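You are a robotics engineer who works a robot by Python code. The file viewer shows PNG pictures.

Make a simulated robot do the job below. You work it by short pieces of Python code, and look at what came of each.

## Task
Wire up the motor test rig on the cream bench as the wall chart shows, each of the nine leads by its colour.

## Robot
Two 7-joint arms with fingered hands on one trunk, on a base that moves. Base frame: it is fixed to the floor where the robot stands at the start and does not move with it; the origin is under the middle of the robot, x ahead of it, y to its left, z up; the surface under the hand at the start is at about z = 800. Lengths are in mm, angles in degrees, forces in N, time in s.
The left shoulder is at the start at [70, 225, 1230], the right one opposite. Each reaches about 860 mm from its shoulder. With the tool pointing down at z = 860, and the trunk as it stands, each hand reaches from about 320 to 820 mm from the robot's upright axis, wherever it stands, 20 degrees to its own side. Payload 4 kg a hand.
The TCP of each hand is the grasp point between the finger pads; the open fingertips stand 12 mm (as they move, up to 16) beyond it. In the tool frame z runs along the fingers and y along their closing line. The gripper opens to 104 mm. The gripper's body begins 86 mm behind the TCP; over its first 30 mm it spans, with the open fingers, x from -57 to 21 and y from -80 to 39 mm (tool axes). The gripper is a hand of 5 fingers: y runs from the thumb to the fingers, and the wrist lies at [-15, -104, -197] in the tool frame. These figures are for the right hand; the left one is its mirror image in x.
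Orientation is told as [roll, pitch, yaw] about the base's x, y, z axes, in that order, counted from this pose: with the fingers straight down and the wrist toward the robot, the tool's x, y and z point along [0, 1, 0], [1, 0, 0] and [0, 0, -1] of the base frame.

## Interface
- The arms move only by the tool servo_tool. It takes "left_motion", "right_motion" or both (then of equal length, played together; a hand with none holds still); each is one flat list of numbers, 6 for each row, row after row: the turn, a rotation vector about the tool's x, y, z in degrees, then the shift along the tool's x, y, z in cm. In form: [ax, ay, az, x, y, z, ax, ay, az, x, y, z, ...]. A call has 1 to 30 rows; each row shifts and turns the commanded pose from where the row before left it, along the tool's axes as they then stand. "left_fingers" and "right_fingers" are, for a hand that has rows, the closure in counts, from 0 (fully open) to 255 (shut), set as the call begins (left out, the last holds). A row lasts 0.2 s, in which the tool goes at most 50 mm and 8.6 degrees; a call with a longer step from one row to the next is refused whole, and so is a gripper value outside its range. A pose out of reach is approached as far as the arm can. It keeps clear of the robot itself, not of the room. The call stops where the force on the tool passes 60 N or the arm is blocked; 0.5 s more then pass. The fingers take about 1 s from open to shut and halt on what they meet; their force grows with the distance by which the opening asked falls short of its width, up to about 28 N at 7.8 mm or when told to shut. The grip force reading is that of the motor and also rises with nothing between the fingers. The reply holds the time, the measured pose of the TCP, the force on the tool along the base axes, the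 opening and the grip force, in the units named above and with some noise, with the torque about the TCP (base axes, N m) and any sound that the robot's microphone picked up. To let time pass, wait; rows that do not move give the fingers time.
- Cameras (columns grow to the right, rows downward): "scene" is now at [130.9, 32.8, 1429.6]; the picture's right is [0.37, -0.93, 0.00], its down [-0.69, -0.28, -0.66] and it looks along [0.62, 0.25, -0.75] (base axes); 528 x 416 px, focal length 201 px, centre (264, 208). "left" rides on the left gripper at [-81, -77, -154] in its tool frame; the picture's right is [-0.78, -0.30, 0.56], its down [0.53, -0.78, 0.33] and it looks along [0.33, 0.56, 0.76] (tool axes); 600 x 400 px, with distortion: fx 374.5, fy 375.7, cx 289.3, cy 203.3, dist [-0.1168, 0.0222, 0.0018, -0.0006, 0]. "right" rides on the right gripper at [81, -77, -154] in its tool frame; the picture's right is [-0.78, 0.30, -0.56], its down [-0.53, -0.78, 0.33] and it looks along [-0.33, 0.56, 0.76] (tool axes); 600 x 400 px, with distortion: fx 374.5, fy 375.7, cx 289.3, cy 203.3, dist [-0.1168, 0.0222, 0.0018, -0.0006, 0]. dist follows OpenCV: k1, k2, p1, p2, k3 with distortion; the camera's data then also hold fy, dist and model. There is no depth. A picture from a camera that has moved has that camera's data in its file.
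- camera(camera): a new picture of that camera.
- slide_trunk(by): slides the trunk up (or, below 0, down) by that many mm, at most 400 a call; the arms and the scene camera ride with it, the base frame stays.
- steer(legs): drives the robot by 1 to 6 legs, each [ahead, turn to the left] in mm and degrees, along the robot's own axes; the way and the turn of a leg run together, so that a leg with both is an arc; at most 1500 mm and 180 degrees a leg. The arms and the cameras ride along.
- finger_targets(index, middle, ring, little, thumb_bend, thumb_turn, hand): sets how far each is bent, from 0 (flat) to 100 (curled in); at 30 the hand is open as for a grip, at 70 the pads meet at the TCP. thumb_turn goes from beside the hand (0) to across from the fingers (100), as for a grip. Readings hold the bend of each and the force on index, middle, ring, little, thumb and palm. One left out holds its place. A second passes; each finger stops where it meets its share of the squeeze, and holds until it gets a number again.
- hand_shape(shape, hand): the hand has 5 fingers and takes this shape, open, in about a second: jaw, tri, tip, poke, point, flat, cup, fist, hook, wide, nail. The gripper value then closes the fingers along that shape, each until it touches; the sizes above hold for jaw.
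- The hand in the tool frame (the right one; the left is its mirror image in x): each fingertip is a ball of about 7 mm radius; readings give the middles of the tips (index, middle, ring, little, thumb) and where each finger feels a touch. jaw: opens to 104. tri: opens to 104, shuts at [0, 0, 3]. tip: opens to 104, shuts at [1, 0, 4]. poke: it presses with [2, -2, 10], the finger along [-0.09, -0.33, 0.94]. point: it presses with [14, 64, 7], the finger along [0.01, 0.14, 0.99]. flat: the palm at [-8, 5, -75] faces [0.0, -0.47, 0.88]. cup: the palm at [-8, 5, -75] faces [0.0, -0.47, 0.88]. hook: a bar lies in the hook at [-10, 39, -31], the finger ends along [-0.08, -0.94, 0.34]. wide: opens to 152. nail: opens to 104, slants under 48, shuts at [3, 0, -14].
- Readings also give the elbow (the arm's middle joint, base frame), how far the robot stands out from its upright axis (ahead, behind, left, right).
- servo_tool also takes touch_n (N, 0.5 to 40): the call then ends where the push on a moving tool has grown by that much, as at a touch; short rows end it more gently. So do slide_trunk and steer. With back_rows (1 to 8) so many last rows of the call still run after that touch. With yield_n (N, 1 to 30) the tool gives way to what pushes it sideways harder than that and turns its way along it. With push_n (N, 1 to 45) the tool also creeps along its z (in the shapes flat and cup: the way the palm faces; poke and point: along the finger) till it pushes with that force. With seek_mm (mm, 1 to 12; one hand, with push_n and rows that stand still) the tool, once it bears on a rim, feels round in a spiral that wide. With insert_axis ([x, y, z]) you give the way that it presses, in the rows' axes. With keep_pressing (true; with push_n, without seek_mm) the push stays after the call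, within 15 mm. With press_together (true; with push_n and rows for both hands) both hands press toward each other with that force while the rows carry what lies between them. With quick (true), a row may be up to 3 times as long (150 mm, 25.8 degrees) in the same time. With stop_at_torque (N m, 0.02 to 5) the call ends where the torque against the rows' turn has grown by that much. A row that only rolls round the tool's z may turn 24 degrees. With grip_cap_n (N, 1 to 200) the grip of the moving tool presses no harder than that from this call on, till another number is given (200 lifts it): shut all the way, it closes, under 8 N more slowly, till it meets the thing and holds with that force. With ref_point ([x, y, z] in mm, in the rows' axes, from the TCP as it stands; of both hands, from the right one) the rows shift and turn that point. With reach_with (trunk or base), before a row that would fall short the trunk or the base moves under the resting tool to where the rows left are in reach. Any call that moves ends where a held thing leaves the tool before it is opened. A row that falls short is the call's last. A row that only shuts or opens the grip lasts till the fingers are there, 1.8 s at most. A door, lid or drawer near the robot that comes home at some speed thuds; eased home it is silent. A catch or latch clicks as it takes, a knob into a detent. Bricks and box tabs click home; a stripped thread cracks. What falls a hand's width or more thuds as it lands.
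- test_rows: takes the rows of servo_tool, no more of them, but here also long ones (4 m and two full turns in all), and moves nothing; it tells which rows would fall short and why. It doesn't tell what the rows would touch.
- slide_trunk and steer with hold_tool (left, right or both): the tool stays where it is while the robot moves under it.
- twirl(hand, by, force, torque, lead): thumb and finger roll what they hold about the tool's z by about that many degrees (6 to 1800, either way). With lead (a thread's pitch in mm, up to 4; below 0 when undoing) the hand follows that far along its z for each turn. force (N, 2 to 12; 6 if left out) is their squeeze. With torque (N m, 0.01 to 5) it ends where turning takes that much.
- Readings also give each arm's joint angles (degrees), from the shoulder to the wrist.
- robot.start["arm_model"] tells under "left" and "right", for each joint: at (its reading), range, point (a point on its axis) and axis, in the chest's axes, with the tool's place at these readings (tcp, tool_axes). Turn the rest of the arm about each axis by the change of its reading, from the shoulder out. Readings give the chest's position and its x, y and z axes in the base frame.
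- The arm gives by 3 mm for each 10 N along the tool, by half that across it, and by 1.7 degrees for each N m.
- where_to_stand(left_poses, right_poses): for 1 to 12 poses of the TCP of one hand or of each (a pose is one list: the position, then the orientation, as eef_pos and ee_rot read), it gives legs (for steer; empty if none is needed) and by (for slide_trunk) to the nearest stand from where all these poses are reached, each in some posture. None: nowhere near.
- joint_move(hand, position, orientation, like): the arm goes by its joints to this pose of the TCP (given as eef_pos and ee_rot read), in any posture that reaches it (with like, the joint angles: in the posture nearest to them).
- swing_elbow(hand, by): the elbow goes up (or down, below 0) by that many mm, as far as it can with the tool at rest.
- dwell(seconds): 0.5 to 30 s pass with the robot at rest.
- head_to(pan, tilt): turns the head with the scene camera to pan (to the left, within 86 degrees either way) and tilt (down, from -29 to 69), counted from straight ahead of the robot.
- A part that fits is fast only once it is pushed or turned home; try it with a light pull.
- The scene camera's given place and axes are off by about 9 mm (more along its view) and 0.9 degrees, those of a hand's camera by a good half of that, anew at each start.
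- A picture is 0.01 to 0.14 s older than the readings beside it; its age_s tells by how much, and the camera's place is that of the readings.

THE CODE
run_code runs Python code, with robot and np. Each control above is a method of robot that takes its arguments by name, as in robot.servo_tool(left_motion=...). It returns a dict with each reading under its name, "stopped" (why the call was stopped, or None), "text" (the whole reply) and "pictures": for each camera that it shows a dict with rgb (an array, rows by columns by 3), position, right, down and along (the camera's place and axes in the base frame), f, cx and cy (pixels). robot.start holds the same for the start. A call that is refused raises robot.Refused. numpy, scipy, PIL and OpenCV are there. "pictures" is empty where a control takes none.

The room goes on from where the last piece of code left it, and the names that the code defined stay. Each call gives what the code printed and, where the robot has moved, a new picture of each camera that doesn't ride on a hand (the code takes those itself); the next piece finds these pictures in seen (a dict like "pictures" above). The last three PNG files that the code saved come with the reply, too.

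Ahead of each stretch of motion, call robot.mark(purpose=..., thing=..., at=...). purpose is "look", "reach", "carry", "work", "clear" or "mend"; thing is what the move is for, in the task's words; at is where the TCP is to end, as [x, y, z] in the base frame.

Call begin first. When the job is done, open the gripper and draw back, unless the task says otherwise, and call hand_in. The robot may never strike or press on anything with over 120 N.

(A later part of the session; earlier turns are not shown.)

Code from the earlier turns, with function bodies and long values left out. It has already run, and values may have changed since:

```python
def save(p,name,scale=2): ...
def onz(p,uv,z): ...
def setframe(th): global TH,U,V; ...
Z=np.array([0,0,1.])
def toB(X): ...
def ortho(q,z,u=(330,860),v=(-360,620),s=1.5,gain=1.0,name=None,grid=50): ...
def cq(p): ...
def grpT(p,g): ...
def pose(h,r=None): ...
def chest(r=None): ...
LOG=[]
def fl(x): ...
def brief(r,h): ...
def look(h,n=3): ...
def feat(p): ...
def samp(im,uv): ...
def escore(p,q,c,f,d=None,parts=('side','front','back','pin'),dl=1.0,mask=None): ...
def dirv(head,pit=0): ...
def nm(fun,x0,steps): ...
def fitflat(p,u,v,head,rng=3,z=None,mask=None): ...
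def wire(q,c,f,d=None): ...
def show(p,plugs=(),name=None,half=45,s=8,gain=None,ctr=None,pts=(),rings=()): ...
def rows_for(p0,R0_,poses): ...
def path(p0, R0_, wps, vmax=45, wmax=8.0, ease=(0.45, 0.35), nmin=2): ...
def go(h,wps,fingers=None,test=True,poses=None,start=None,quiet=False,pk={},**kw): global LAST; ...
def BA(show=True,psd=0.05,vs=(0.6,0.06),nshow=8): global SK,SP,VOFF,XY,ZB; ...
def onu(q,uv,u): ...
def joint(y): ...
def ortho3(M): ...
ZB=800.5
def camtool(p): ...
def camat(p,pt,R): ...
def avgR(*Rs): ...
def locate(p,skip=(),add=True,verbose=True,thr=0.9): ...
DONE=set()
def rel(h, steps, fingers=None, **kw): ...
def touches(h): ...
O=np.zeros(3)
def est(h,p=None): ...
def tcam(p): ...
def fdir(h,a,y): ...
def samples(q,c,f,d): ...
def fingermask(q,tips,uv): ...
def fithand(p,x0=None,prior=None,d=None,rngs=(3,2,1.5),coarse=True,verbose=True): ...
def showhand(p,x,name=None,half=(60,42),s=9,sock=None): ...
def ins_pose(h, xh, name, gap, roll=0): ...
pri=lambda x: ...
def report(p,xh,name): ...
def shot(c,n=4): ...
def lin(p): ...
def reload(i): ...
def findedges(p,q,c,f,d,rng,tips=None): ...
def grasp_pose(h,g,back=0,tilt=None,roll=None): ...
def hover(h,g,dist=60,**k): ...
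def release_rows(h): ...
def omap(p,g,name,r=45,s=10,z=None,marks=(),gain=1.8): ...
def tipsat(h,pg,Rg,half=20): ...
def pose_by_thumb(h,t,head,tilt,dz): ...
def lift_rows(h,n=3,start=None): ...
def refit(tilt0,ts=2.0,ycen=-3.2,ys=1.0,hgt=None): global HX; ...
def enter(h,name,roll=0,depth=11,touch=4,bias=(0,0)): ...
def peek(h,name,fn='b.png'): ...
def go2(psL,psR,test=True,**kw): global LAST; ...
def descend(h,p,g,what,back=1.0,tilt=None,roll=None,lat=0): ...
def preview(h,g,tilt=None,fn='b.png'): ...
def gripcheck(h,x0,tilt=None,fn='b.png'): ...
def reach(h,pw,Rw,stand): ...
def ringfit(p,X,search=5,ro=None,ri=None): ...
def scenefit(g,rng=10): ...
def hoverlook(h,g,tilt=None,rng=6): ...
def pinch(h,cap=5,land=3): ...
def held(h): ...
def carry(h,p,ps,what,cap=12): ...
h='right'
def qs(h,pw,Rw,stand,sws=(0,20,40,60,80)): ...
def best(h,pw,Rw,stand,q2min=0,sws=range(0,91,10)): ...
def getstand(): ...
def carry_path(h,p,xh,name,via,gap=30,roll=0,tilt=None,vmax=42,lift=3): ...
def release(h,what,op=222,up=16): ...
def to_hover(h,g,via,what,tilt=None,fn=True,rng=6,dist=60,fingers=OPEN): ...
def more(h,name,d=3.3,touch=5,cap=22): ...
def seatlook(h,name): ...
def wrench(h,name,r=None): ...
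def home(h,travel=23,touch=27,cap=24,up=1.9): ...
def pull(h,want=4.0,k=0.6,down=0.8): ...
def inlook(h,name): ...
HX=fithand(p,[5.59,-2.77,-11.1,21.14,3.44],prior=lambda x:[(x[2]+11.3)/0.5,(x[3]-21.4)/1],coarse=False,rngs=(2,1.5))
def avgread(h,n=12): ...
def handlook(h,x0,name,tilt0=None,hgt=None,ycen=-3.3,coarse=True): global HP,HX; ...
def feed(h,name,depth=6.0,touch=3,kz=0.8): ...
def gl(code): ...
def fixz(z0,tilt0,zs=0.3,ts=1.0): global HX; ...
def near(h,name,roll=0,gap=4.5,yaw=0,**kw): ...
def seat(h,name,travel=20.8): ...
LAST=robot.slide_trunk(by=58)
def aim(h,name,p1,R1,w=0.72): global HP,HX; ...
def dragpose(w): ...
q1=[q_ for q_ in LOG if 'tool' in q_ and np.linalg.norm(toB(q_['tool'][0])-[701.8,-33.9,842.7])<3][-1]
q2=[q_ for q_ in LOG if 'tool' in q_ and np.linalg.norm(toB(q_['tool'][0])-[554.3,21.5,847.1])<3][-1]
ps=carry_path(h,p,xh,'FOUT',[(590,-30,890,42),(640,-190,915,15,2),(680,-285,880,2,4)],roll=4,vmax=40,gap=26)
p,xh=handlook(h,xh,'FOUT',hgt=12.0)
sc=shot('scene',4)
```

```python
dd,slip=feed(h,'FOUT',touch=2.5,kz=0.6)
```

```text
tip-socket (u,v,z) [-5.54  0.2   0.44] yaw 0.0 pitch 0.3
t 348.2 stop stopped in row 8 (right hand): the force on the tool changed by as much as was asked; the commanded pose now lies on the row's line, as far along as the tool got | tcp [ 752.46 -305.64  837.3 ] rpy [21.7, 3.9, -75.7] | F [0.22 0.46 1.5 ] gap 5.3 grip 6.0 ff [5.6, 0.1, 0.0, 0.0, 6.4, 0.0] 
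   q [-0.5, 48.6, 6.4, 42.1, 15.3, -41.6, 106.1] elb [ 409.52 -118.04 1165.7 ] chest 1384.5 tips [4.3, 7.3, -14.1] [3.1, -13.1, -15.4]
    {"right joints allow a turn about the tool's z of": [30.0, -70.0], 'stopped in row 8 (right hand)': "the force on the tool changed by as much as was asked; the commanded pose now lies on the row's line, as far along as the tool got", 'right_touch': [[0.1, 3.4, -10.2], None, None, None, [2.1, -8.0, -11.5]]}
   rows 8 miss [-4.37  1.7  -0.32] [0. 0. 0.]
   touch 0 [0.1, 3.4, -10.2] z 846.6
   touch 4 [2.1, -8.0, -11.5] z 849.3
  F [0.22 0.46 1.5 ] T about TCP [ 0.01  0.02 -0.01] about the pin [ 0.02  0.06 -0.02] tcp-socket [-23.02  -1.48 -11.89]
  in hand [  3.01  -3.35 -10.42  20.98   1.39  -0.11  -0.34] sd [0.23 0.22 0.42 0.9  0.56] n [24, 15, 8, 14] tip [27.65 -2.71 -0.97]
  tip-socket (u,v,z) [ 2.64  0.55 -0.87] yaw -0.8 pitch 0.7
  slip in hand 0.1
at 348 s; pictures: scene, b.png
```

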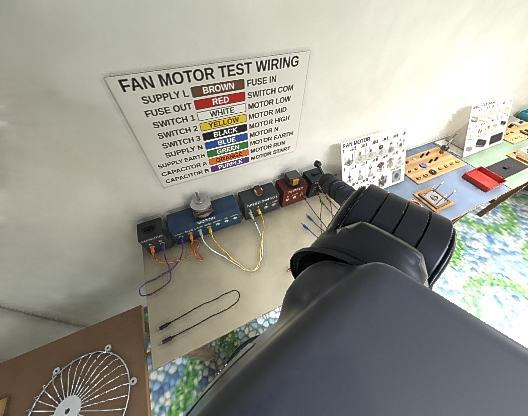

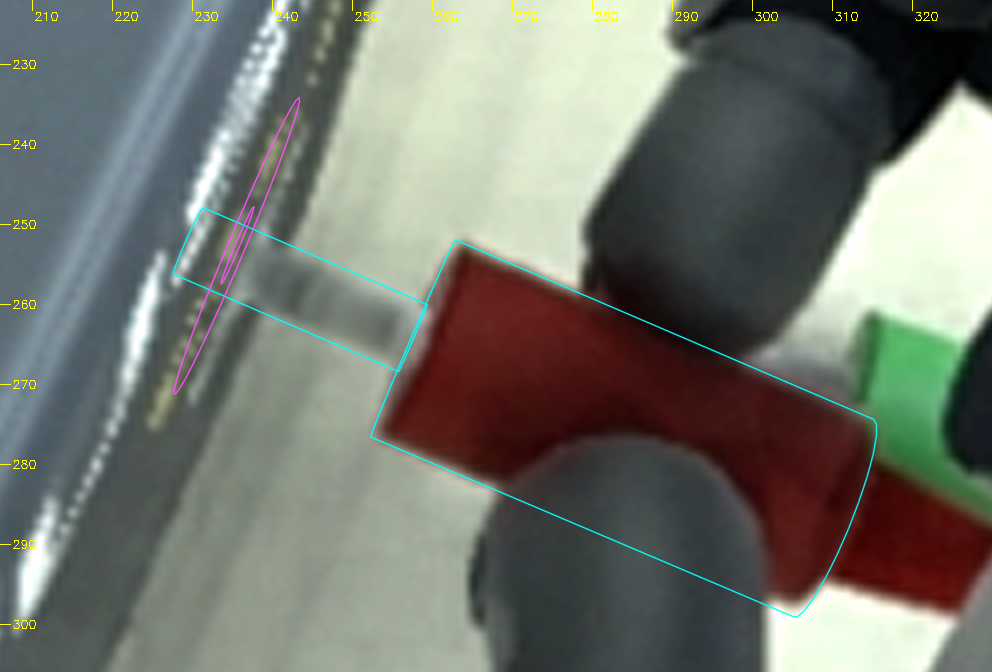

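```python
def seat(h,name,travel=20.8,up=1.6):
    r=rel(h,[(U*0.6,O),(U*1.0,O),(U*1.2,O)],grip_cap_n=24,fingers=255,quiet=True); print('  grip',r[h+'_grip_force']); touches(h); wrench(h,name)
    if r[h+'_grip_force']<17: print('grip did not rise'); inlook(h,name); return False
    n=int(round(travel/2.1))
    r=rel(h,[(U*travel/n+Z*up/n,O)]*n,touch_n=24); touches(h); wrench(h,name); ok='snap' in str(r.get('heard'))
    if ok:
        r=pull(h,4.0,0.63); F=np.array(r[h+'_mean force'])@U; print('  pull %.1f N'%F); DONE.add(name)
    seatlook(h,name); return ok
ok=seat(h,'FOUT',21.5,1.3); print(ok)
```

```text
grip 24.0
   touch 0 [1.2, 2.8, -8.9] z 845.9
   touch 4 [3.9, -7.8, -8.7] z 847.4
  F [-4.32  0.43  0.6 ] T about TCP [-0.02 -0.04  0.06] about the pin [-0.01  0.03  0.04] tcp-socket [-21.68  -2.32 -11.79]
t 351.6 stop None | tcp [ 765.58 -307.59  837.2 ] rpy [21.2, 3.6, -76.0] | F [-24.96   7.39   4.  ] gap 4.2 grip 24.2 ff [23.1, 0.1, 0.0, 0.0, 32.5, 0.0] 
   q [7.5, 48.0, 4.0, 33.5, 14.4, -39.5, 102.6] elb [ 433.05 -102.03 1167.8 ] chest 1386.2 tips [3.7, 7.4, -13.6] [-2.8, -12.5, -15.9]
    {"right joints allow a turn about the tool's z of": [20.0, -60.0], 'right_touch': [[1.3, 2.0, -10.1], None, None, None, [-1.0, -6.8, -11.6]]}
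   rows 10 miss [-9.73 -1.11 -1.5 ] [-0.29  0.34 -0.27]
   touch 0 [1.3, 2.0, -10.1] z 846.9
   touch 4 [-1.0, -6.8, -11.6] z 848.1
  F [-24.96   7.39   4.  ] T about TCP [-0.03 -0.21 -0.03] about the pin [ 0.04  0.15 -0.22] tcp-socket [ -9.91  -3.42 -11.99]
False
at 352 s; pictures: scene, b.png, a.png
```

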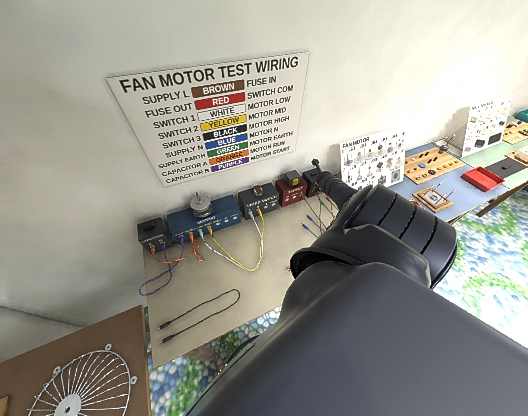

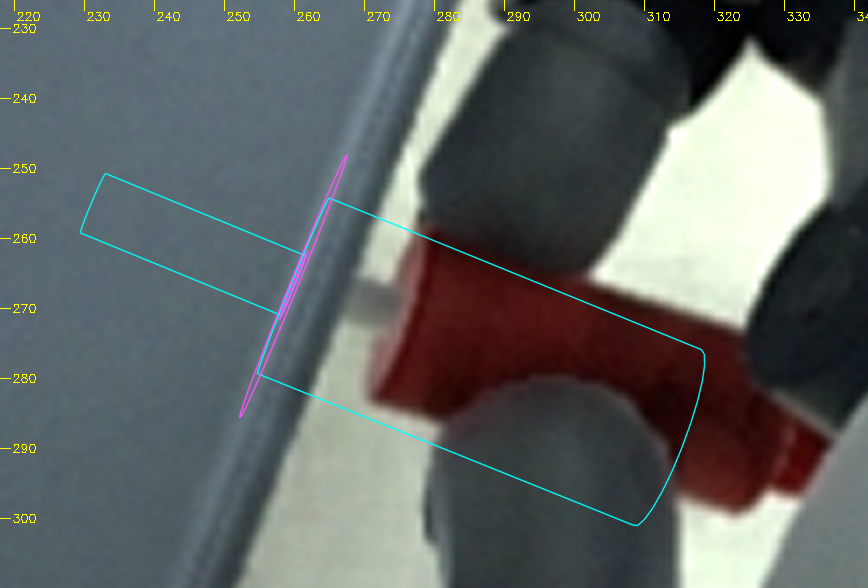

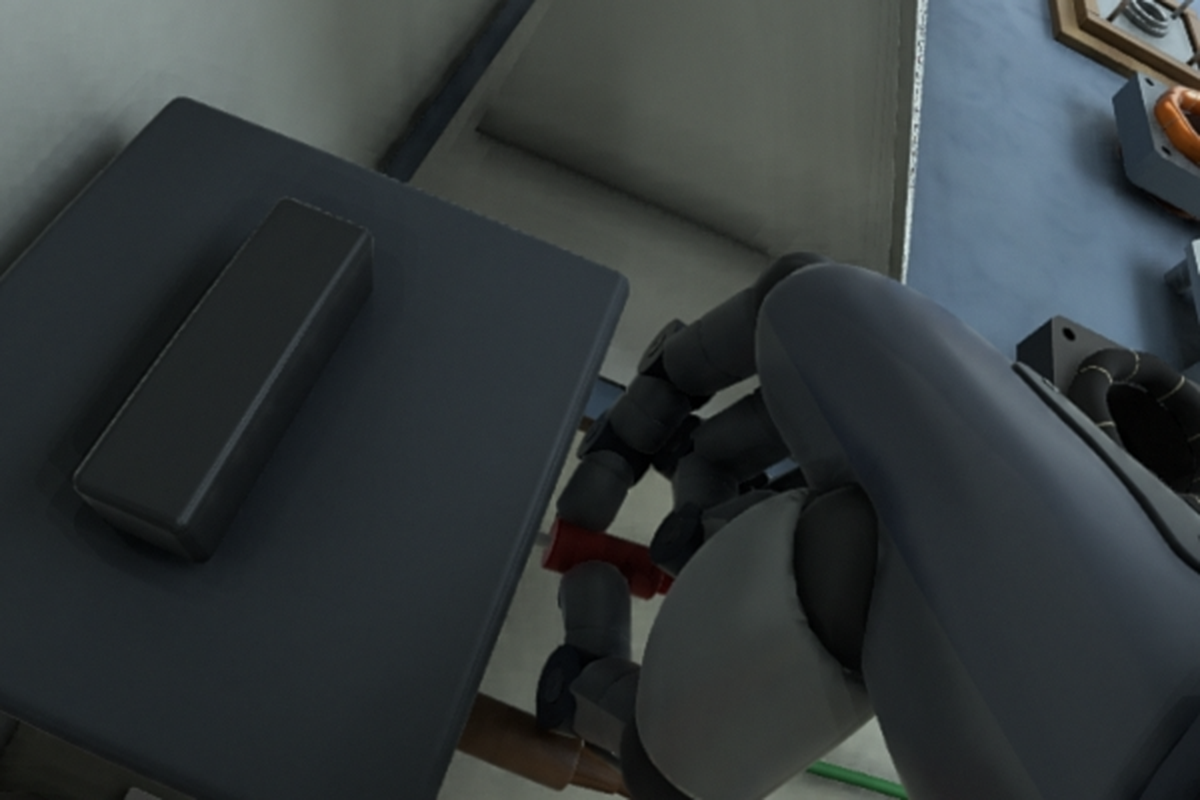

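```python
r=rel(h,[(Z*0.6+V*1.15,O)]*4+[(O,O)]); touches(h); wrench(h,'FOUT'); p=seatlook(h,'FOUT')
```

```text
t 352.6 stop None | tcp [ 766.62 -304.55  838.8 ] rpy [21.2, 3.7, -76.0] | F [-16.18  -2.66   0.  ] gap 3.8 grip 24.0 ff [24.8, 0.0, 0.0, 0.0, 25.8, 0.1] 
   q [6.2, 48.2, 4.5, 36.0, 14.1, -41.0, 103.7] elb [ 427.92 -106.24 1168.4 ] chest 1383.8 tips [3.7, 7.4, -13.6] [-2.8, -10.3, -15.7]
    {"right joints allow a turn about the tool's z of": [20.0, -60.0], 'right_touch': [[4.1, 3.4, -10.1], None, None, None, [-2.3, -6.3, -12.0]]}
   rows 5 miss [ 1.05 -1.56 -0.8 ] [0.1  0.02 0.  ]
   touch 0 [4.1, 3.4, -10.1] z 849.5
   touch 4 [-2.3, -6.3, -12.0] z 849.5
  F [-16.18  -2.66   0.  ] T about TCP [ 0.06 -0.15 -0.07] about the pin [ 0.03  0.02 -0.04] tcp-socket [ -8.87  -0.38 -10.39]
at 353 s; pictures: scene, b.png, a.png
```

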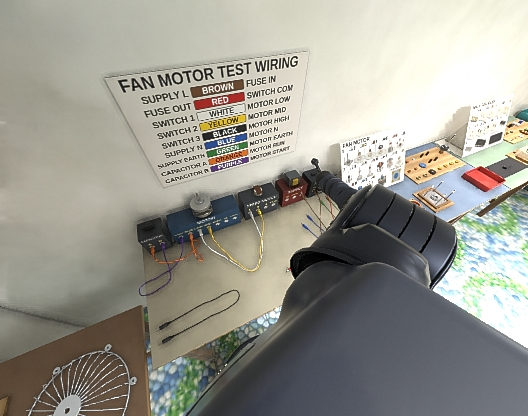

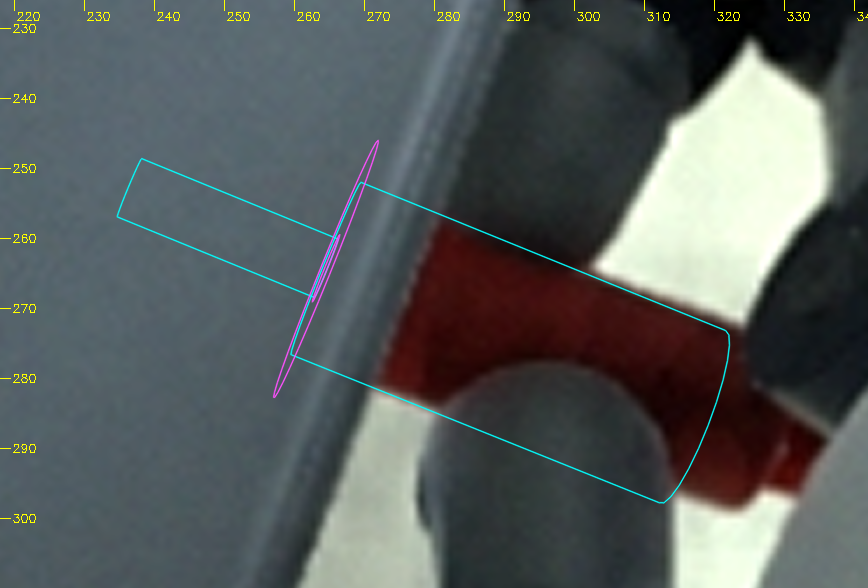

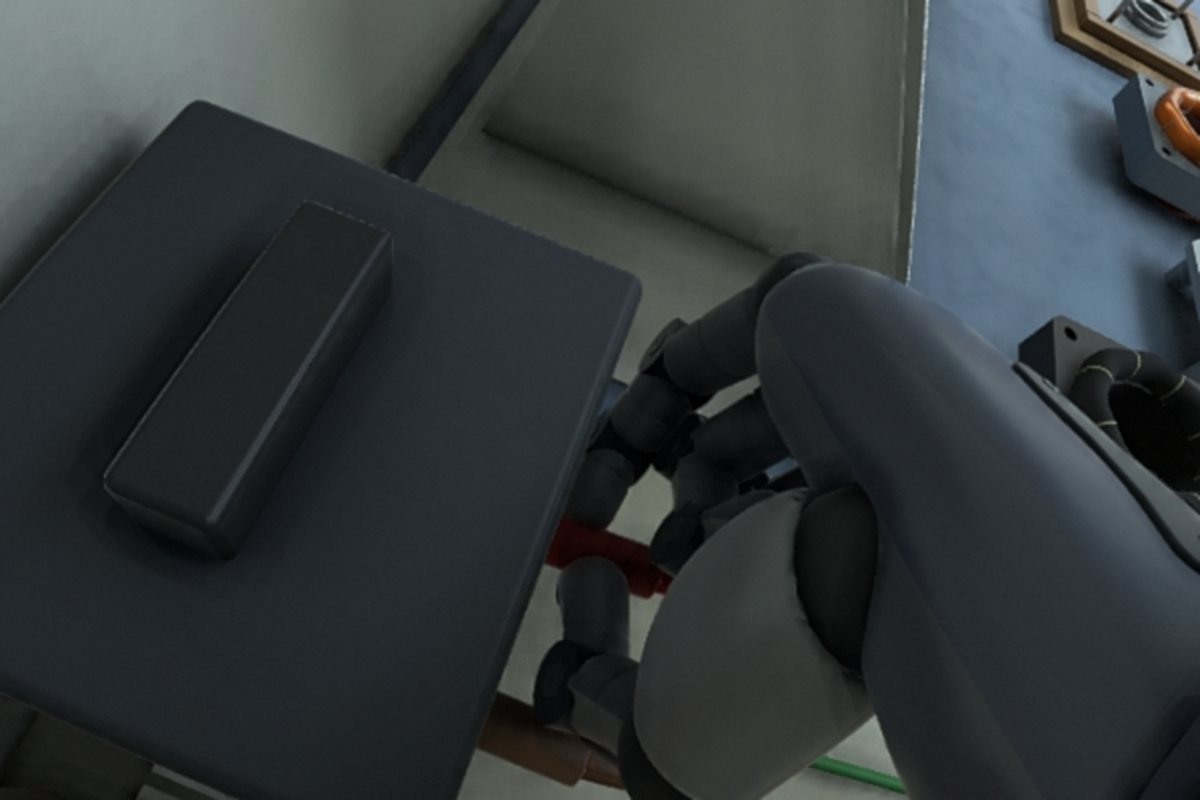

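```python
r=rel(h,[(U*2.0+V*0.1+Z*0.1,O)]*4,touch_n=12); touches(h); wrench(h,'FOUT')
if 'snap' in str(r.get('heard')):
    F=-np.array(LAST[h+'_ft_force'])@U
    d_=(F+4)*0.68; r=rel(h,[(-U*d_/4-V*0.8-Z*0.35,O)]*4+[(O,O)]*2); print('pull',toB(r[h+'_mean force'])); DONE.add('FOUT')
p=seatlook(h,'FOUT')
```

```text
t 354.2 stop stopped in row 4 (right hand): the force on the tool changed by as much as was asked; the commanded pose now lies on the row's line, as far along as the tool got | tcp [ 769.18 -305.89  839.1 ] rpy [21.1, 3.6, -76.5] | F [-8.85 -0.01  4.8 ] gap 3.8 grip 23.8 ff [25.1, 0.1, 0.1, 0.0, 28.3, 0.0] 
   q [7.9, 48.0, 4.1, 34.0, 13.9, -40.6, 103.0] elb [ 437.09  -99.82 1169.8 ] chest 1385.7 tips [3.7, 7.4, -13.6] [-1.7, -10.9, -15.9]
    {"right joints allow a turn about the tool's z of": [20.0, -60.0], 'heard': 'snap', 'stopped in row 4 (right hand)': "the force on the tool changed by as much as was asked; the commanded pose now lies on the row's line, as far along as the tool got", 'right_touch': [[3.4, 4.0, -10.1], None, None, None, [-0.1, -7.0, -11.5]]}
   rows 4 miss [-5.44 -1.74 -0.1 ] [-0.12  0.07 -0.49]
   touch 0 [3.4, 4.0, -10.1] z 849.5
   touch 4 [-0.1, -7.0, -11.5] z 850.2
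  F [-8.85 -0.01  4.8 ] T about TCP [ 0.04 -0.08 -0.02] about the pin [ 0.03  0.06 -0.04] tcp-socket [ -6.31  -1.72 -10.09]
t 355.6 stop None | tcp [ 768.52 -305.62  838.4 ] rpy [21.2, 3.7, -76.1] | F [3.32 4.34 4.2 ] gap 3.8 grip 24.6 ff [22.4, 0.0, 0.0, 0.0, 28.7, 0.0] 
   q [6.1, 48.2, 4.9, 35.6, 14.4, -40.5, 103.3] elb [ 431.78 -103.88 1165.9 ] chest 1384.5 tips [3.7, 7.4, -13.6] [-0.4, -12.0, -15.8]
    {"right joints allow a turn about the tool's z of": [20.0, -60.0], 'left_mean force': [-0.18, -0.27, 0.12], 'right_mean force': [1.5, 4.7, 4.37], 'right_touch': [[4.4, 4.3, -10.1], None, None, None, [2.0, -7.1, -11.5]]}
   rows 6 miss [8.08 3.46 0.7 ] [ 0.12 -0.07  0.39]
pull [2.57 4.21 4.37]
at 356 s; pictures: scene, b.png, a.png
```

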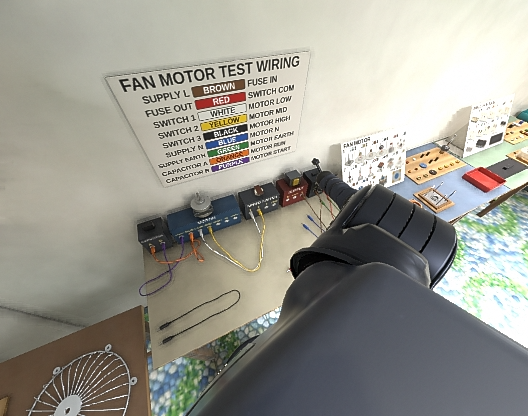

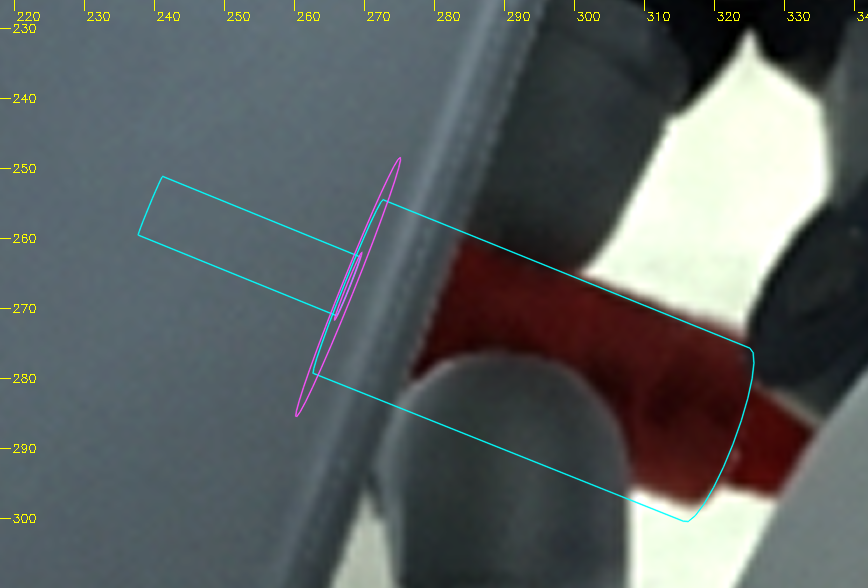

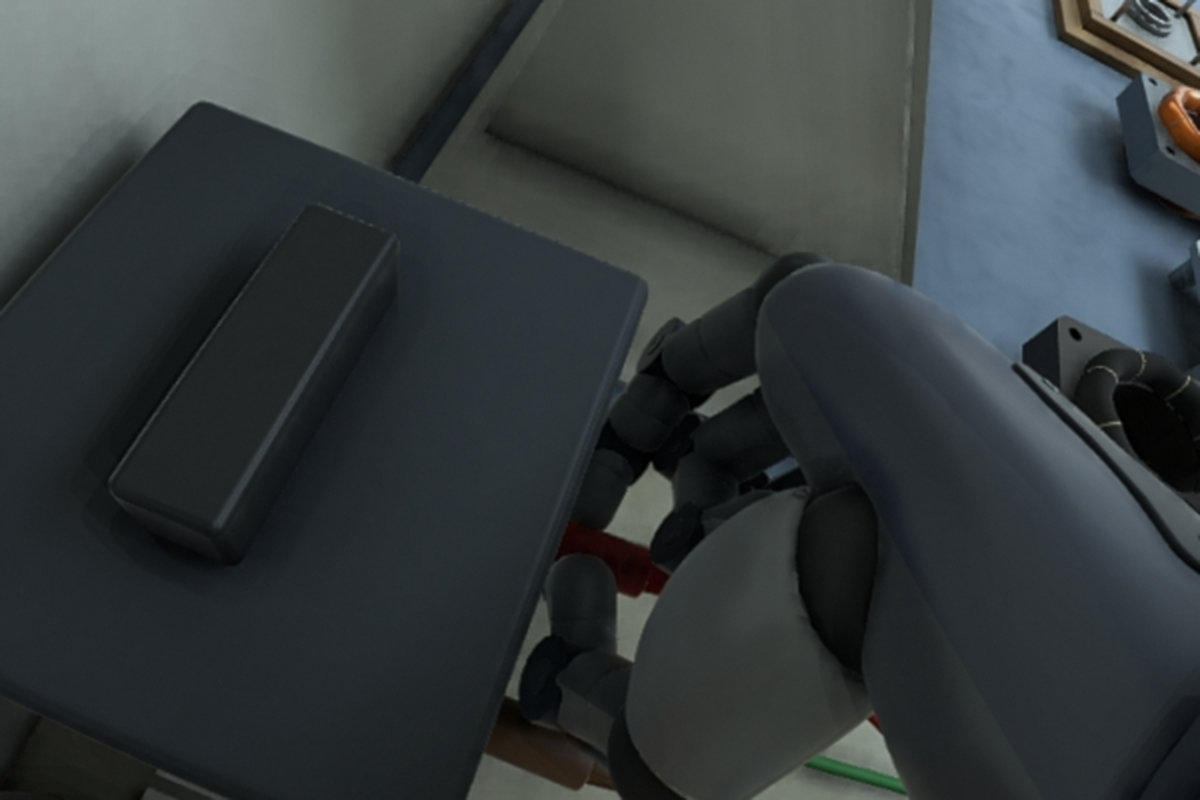

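```python
def release(h,what,op=222,up=16):
    p,R=pose(h); F=np.array(LAST.get(h+'_mean force',[0,0,0])); a=p+U*max(F@U,0)*0.3+V*(F@V)*0.5+Z*F[2]*0.45
    rr=[(a,R),(a,R),(a+Z*4-U*0.5,R),(a+Z*up-U*4,R)]
    robot.mark(purpose='clear',thing=what,at=fl(rr[-1][0]))
    r=go(h,None,poses=rr,fingers=op,grip_cap_n=5,test=False); touches(h); return r
release(h,'red lead at FUSE OUT')
sc=shot('scene',6); ortho(cq(sc),ZB+6,u=(400,700),v=(-250,150),s=3,name='a.png');
```

```text
t 357.6 stop None | tcp [ 763.73 -307.55  853.4 ] rpy [20.9, 3.7, -76.4] | F [ 0.56 -0.24  0.3 ] gap 14.3 grip 0.0 ff [0.0, 0.0, 0.0, 0.0, 0.0, 0.1] 
   q [0.2, 49.5, 7.3, 43.7, 15.7, -45.0, 104.9] elb [ 413.43 -122.69 1171.6 ] chest 1385.9 tips [3.0, 14.2, -14.4] [2.3, -13.9, -14.7]
    {"right joints allow a turn about the tool's z of": [30.0, -80.0]}
   rows 4 miss [-1.56 -4.03 -2.97] [-0.07  0.29 -0.28]
at 358 s; pictures: scene, a.png
```

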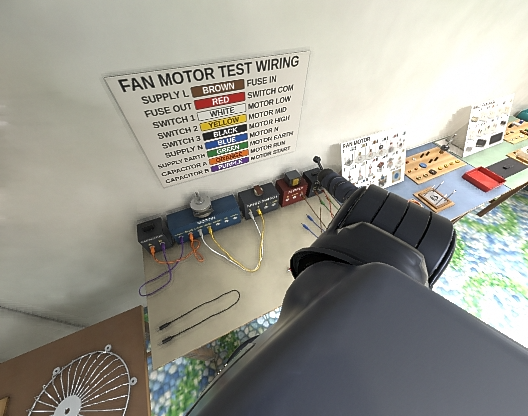

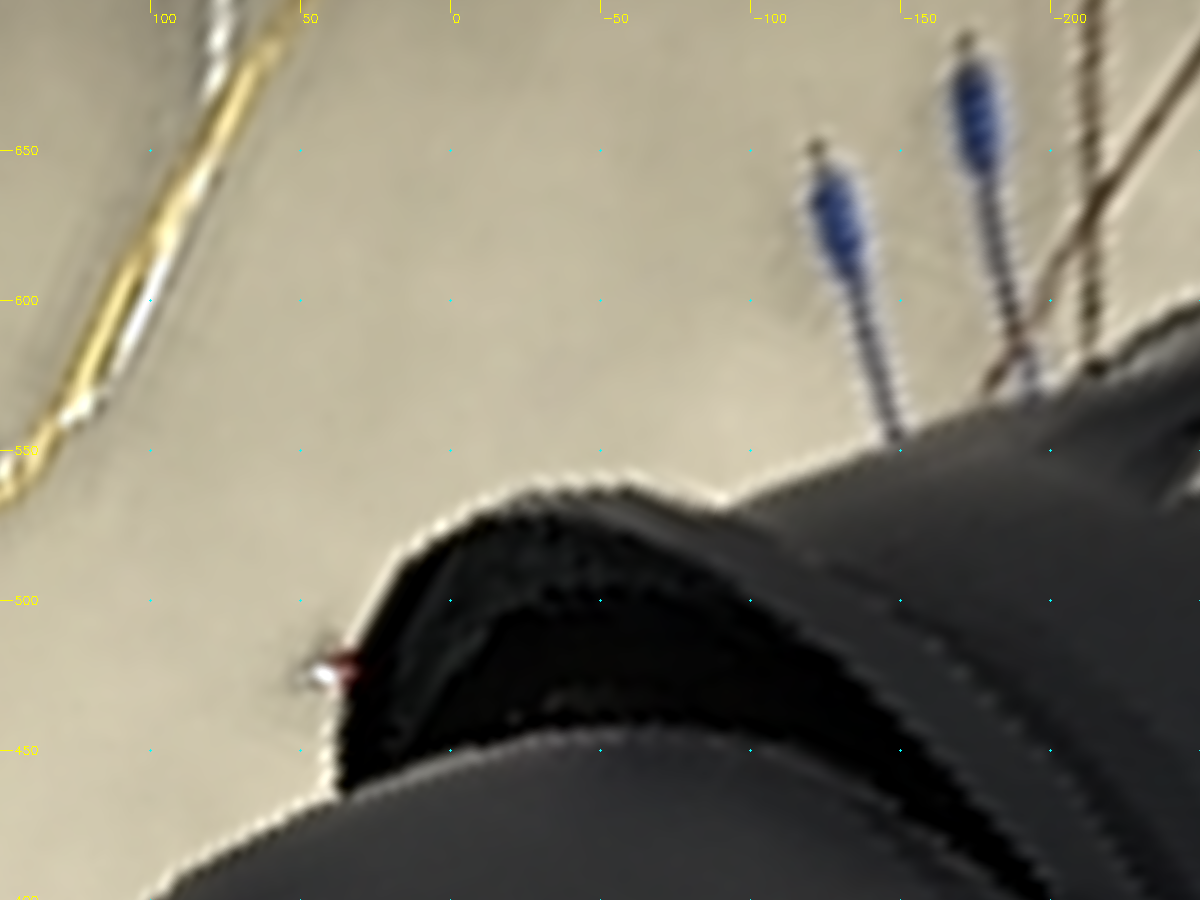

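```python
p,g=to_hover(h,(477,25,93),[(715,-292,893,3,3),(610,-150,900,42)],'red lead, second plug',rng=10)
if p is not None: save(p,'b.png',2)
```

```text
t 361.1 stop None | tcp [474.56   6.34 852.7 ] rpy [21.9, 0.2, 16.9] | F [0.32 0.03 0.7 ] gap 23.9 grip 0.0 ff [0.0, 0.0, 0.1, 0.1, 0.0, 0.0] 
   q [-63.8, 43.3, 7.9, 107.8, -11.1, -4.4, 85.4] elb [ 197.46 -196.06 1259.2 ] chest 1384.5 tips [2.5, 19.9, -12.8] [2.8, -19.7, -14.8]
    {"right joints allow a turn about the tool's z of": [160.0, -280.0]}
   rows 15 miss [-4.06  0.83  1.5 ] [-0.15  0.16  0.27]
  rings ['COM', 'SN', 'SE'] shift [ 0.15 -0.26  0.01] rot [ 0.   -0.   -0.01] res 0.21
  plug [478.19  26.03 100.1 ] 4.36
at 361 s; pictures: scene, a.png, b.png
```

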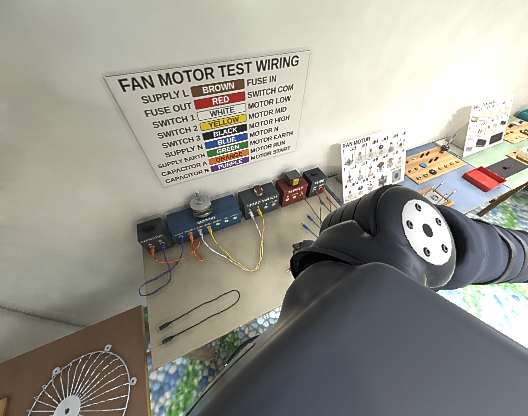

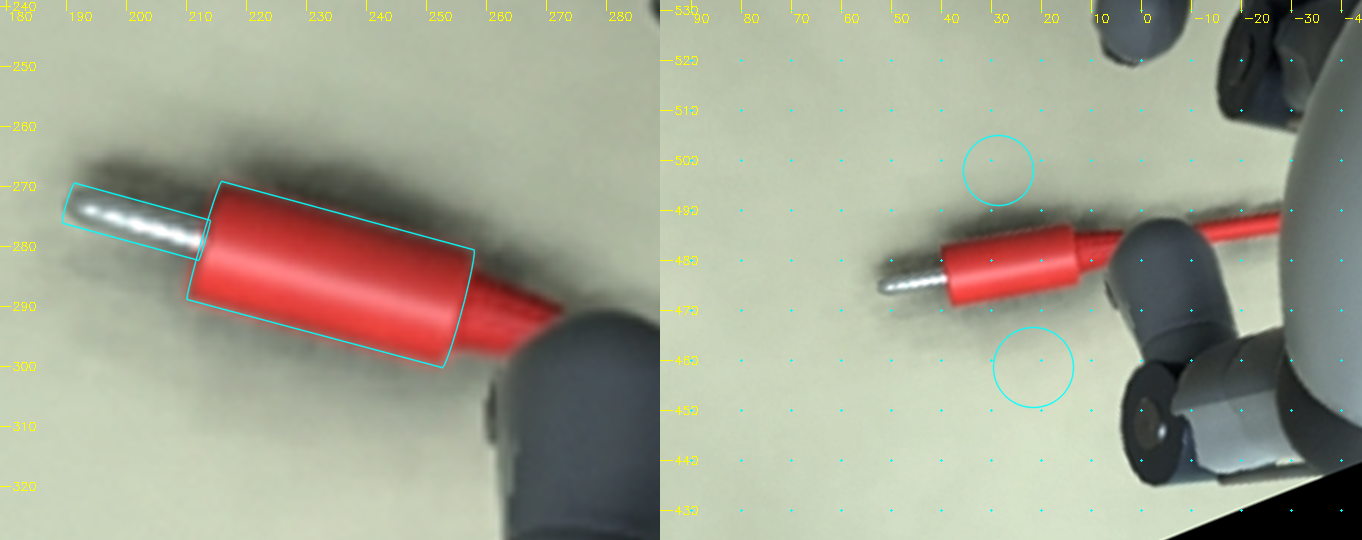

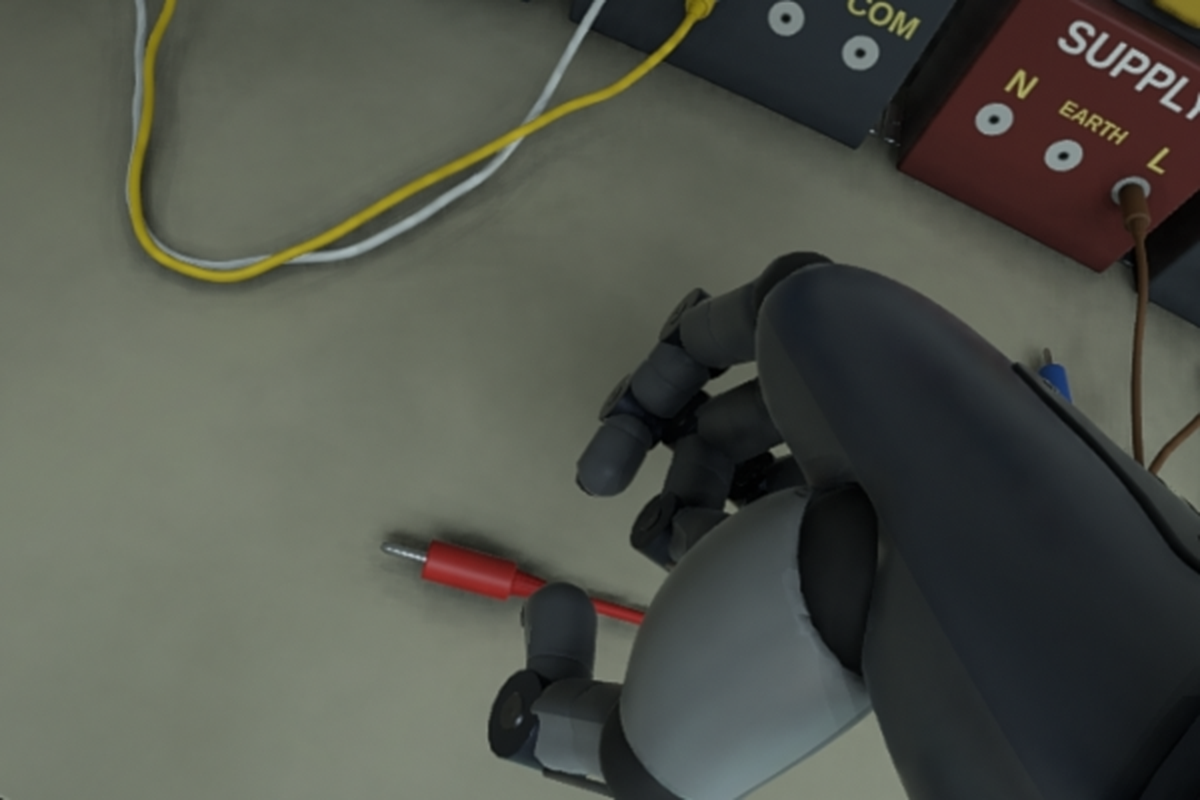

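```python
pg,Rg=descend(h,p,g,'red lead, second plug',back=2.5)
if pg is not None: p,xh=preview(h,g)
```

```text
t 362.8 stop None | tcp [480.89  26.93 795.  ] rpy [22.1, -0.1, 23.3] | F [-0.16 -0.68 -0.8 ] gap 23.9 grip 0.0 ff [0.1, 0.0, 0.0, 0.1, 0.0, 0.0] 
   q [-50.2, 43.4, -3.7, 95.3, -12.8, 1.1, 81.7] elb [ 226.83 -179.72 1214.2 ] chest 1384.5 tips [2.5, 19.9, -12.8] [2.8, -19.7, -14.8]
    {"right joints allow a turn about the tool's z of": [180.0, -280.0]}
   rows 6 miss [ 2.18  0.37 -2.07] [ 0.13 -0.05 -0.43]
  in hand [  4.05  -2.9  -10.55  21.83   0.68  -0.21  -0.61] sd [0.15 0.13 0.25 0.87 0.52] n [39, 15, 8, 8] tip [28.56 -2.58 -0.74]
  plug from pinch centre: along 2.7, side(+index) -2.3, tips above touch -0.6
at 363 s; pictures: scene, b.png
```

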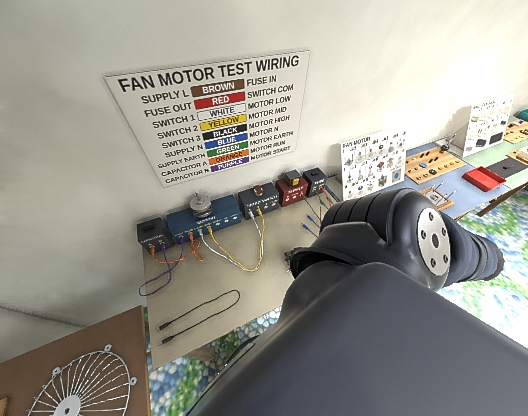

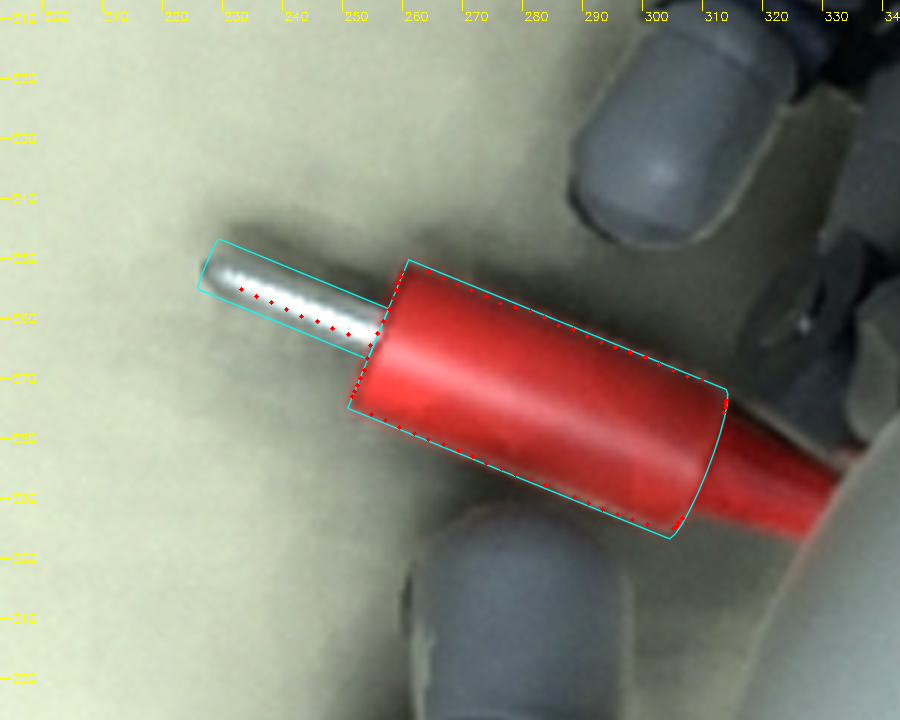

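```python
def pinch(h,cap=5,land=3):
    R=pose(h)[1]; dn=fl(R.T@-Z)
    r=rel(h,[(O,O)]*land,push_n=3.5,insert_axis=dn,quiet=True)
    if not any(r.get(h+'_touch') or []) and r[h+'_ft_force'][2]<1.8: r=rel(h,[(O,O)]*2,push_n=3.5,insert_axis=dn,quiet=True)
    print('  landed z',r[h+'_eef_pos'][2],'F',r[h+'_ft_force'][2]); touches(h)
    r=rel(h,[(O,O)],fingers=255,grip_cap_n=cap,push_n=3.5,insert_axis=dn,quiet=True)
    if r[h+'_grip_force']<3.5: r=rel(h,[(O,O)]*2,fingers=255,quiet=True)
    brief(r,h); touches(h); return r
pinch(h,land=2); p,xh,HG=gripcheck(h,[5,-3,-12,22,0]); print(held(h))
ps=carry_path(h,p,xh,'COM',[(520,15,880,80),(625,-15,890,32,2)],roll=3,vmax=40,gap=26)
```

```text
landed z 793.6 F 1.3
   touch 0 [-2.0, 13.7, -7.6] z 799.9
   touch 4 [-2.1, -22.7, -7.8] z 800.0
t 365.2 stop None | tcp [482.25  27.01 793.3 ] rpy [22.1, -0.1, 23.3] | F [ 0.95 -0.75  3.4 ] gap 6.6 grip 5.3 ff [6.1, 0.0, 0.0, 0.0, 5.1, 0.0] 
   q [-49.8, 43.2, -3.9, 95.0, -12.9, 1.3, 81.6] elb [ 226.53 -181.4  1213.4 ] chest 1384.5 tips [3.6, 9.3, -14.0] [2.6, -12.7, -15.9]
    {"right joints allow a turn about the tool's z of": [180.0, -280.0], 'left_mean force': [-0.11, -0.28, 0.0], 'right_mean force': [0.27, -0.02, 2.5], 'right_touch': [[2.3, 6.0, -12.0], None, None, None, [1.6, -7.6, -13.6]]}
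   touch 0 [2.3, 6.0, -12.0] z 805.3
   touch 4 [1.6, -7.6, -13.6] z 806.5
  in hand [  3.51  -2.17 -10.82  23.12   0.53  -0.17  -0.56] sd [0.55 0.48 0.94 2.21 1.17] n [25, 15, 8, 8] tip [27.79 -1.92 -0.45]
  axis over bench 5.0 height over TCP if on bench 12.3
True
19 every row is in reach
at 365 s; pictures: scene, b.png
```

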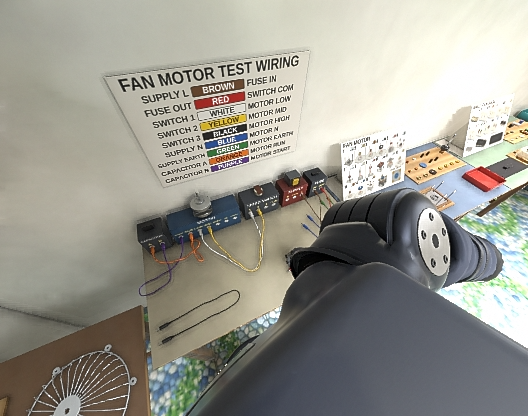

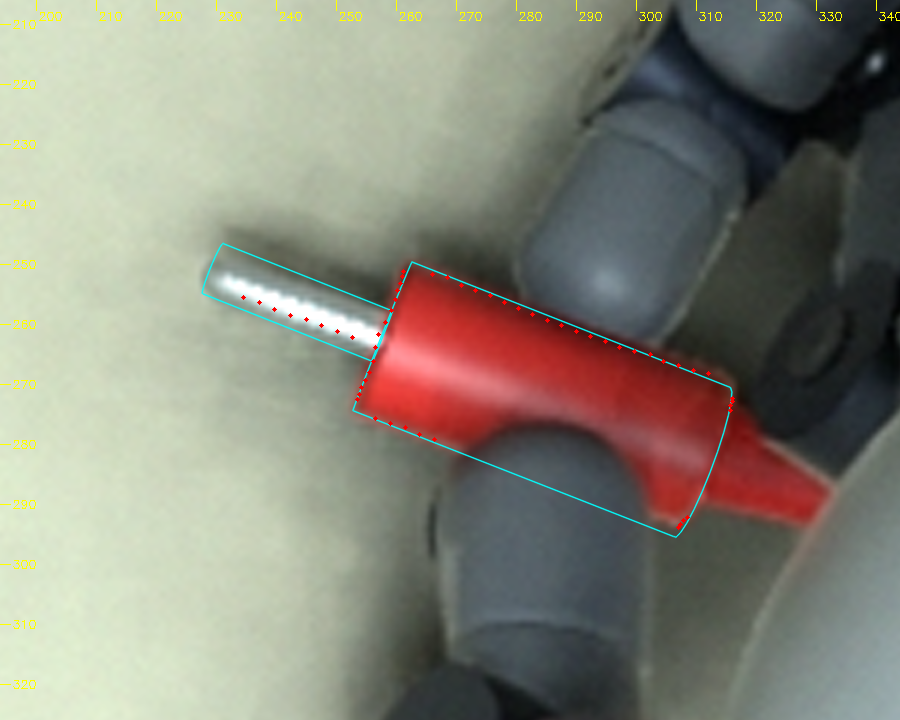

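```python
carry(h,p,ps,'red lead to SWITCH COM')
p,xh=handlook(h,xh,'COM',hgt=12.5); save(p,'b.png',2)
```

```text
t 370.0 stop None | tcp [721.57 -35.45 835.6 ] rpy [22.0, 2.9, -75.5] | F [-0.82 -0.42 -0.2 ] gap 6.7 grip 5.4 ff [4.2, 0.0, 0.0, 0.0, 4.1, 0.1] 
   q [-3.3, 16.9, 13.5, 83.0, -21.7, -73.6, 115.4] elb [ 330.28    8.81 1071.1 ] chest 1384.7 tips [3.3, 8.2, -13.8] [3.1, -11.5, -15.7]
    {"right joints allow a turn about the tool's z of": [170.0, -360.0], 'right_touch': [[3.1, 4.8, -13.5], None, None, None, [3.0, -7.1, -14.1]]}
   rows 19 miss [-2.33  2.66 -2.15] [-0.1   0.    0.34]
   touch 0 [3.1, 4.8, -13.5] z 849.0
   touch 4 [3.0, -7.1, -14.1] z 850.1
  rings ['S3', 'COM', 'SN', 'SE'] shift [ 0.34 -0.91 -0.23] rot [ 0.01  0.01 -0.02] res 0.15
  in hand [  4.56  -2.06 -11.61  20.94  -2.31  -0.12  -0.3 ] sd [0.67 0.57 1.09 2.36 1.13] n [25, 15, 8, 16] tip [29.2  -3.13 -2.18]
  in hand [  4.5   -2.01 -11.51  21.26  -2.21  -0.1   -0.28] sd [0.32 0.29 0.55 1.35 0.7 ] n [25, 15, 8, 16] tip [29.08 -3.03 -1.95]
  tip-socket (u,v,z) [-27.14   2.94  -0.98] yaw 3.0 pitch 0.9
at 370 s; pictures: scene, a.png, b.png
```

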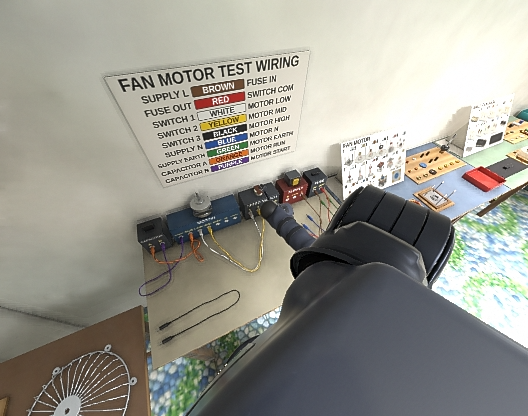

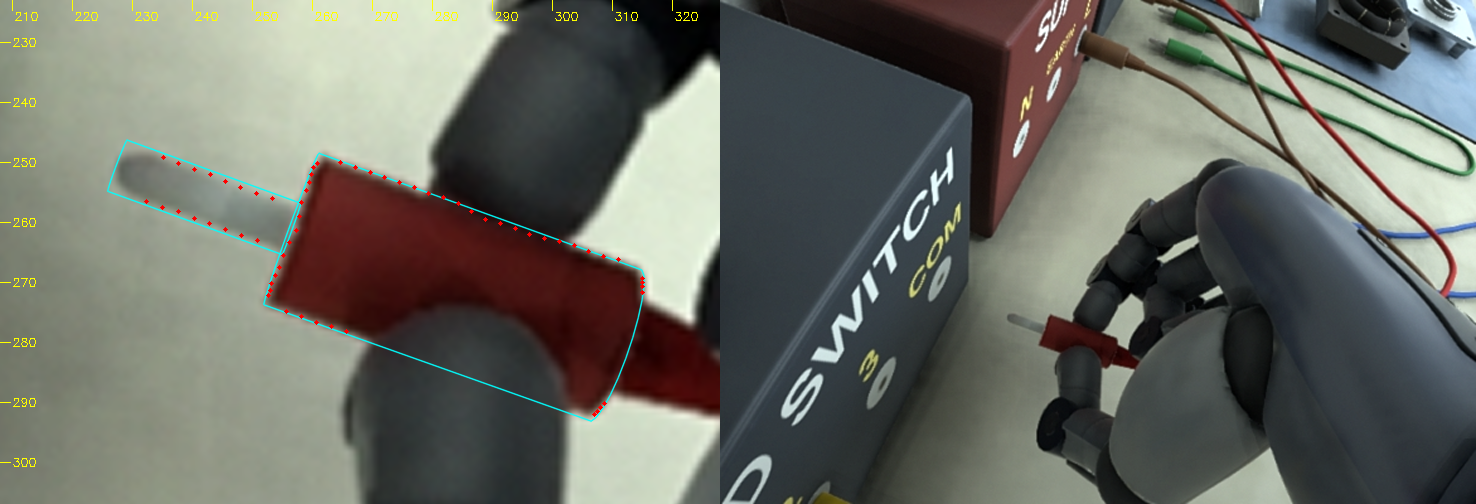

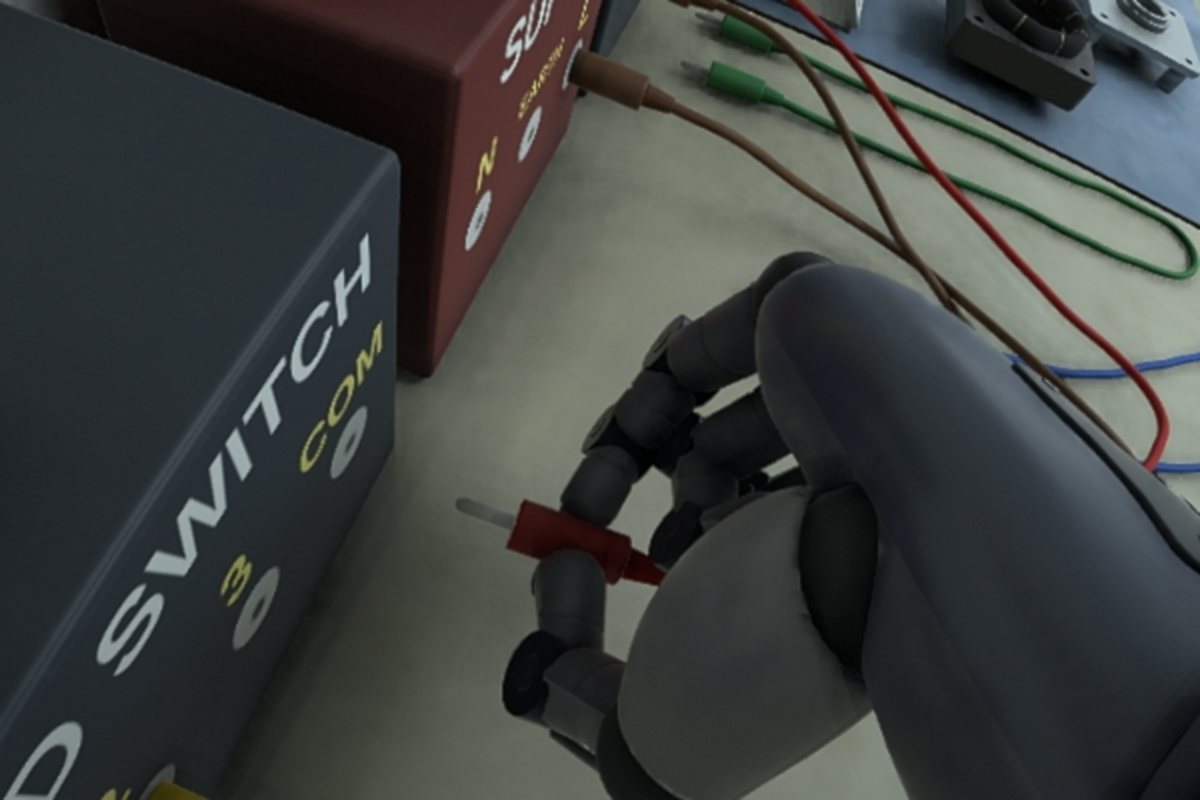

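```python
fixz(-12.25,21.9,0.2,0.5)
robot.mark(purpose='work',thing='red lead into SWITCH COM',at=fl(ins_pose(h,HX,'COM',-13.6,3)[0]))
d=near(h,'COM',roll=3,grip_cap_n=6.5)
```

```text
in hand [  4.77  -2.33 -12.18  21.73  -2.03  -0.14  -0.3 ] sd [0.12 0.13 0.19 0.48 0.44] n [25, 15, 8, 16] tip [29.28 -3.27 -2.41]
t 371.3 stop None | tcp [745.29 -39.45 835.7 ] rpy [21.8, 3.2, -78.6] | F [ 1.06  0.57 -0.5 ] gap 6.4 grip 3.4 ff [2.3, 0.0, 0.0, 0.0, 2.3, 0.0] 
   q [2.2, 17.4, 13.8, 77.0, -22.5, -74.3, 116.2] elb [ 357.28   21.3  1070.7 ] chest 1384.7 tips [2.6, 8.8, -13.0] [2.3, -12.5, -15.6]
    {"right joints allow a turn about the tool's z of": [150.0, -360.0], 'right_touch': [[2.8, 4.0, -12.7], None, None, None, [3.4, -7.4, -13.3]]}
  readings-commanded [ 0.43 -1.07 -0.15] ring (array([0.99, 3.6 ]), np.float64(0.88)) shift [ 0.88 -1.12  0.49]
  in hand [  4.88  -2.72 -11.98  21.48  -2.85  -0.16  -0.31] sd [0.12 0.13 0.22 0.48 0.44] n [26, 15, 8, 16] tip [29.42 -4.03 -2.33]
  tip-socket (u,v,z) [-3.14 -1.23  0.45] yaw 0.6 pitch 0.4
at 371 s; pictures: scene, b.png
```

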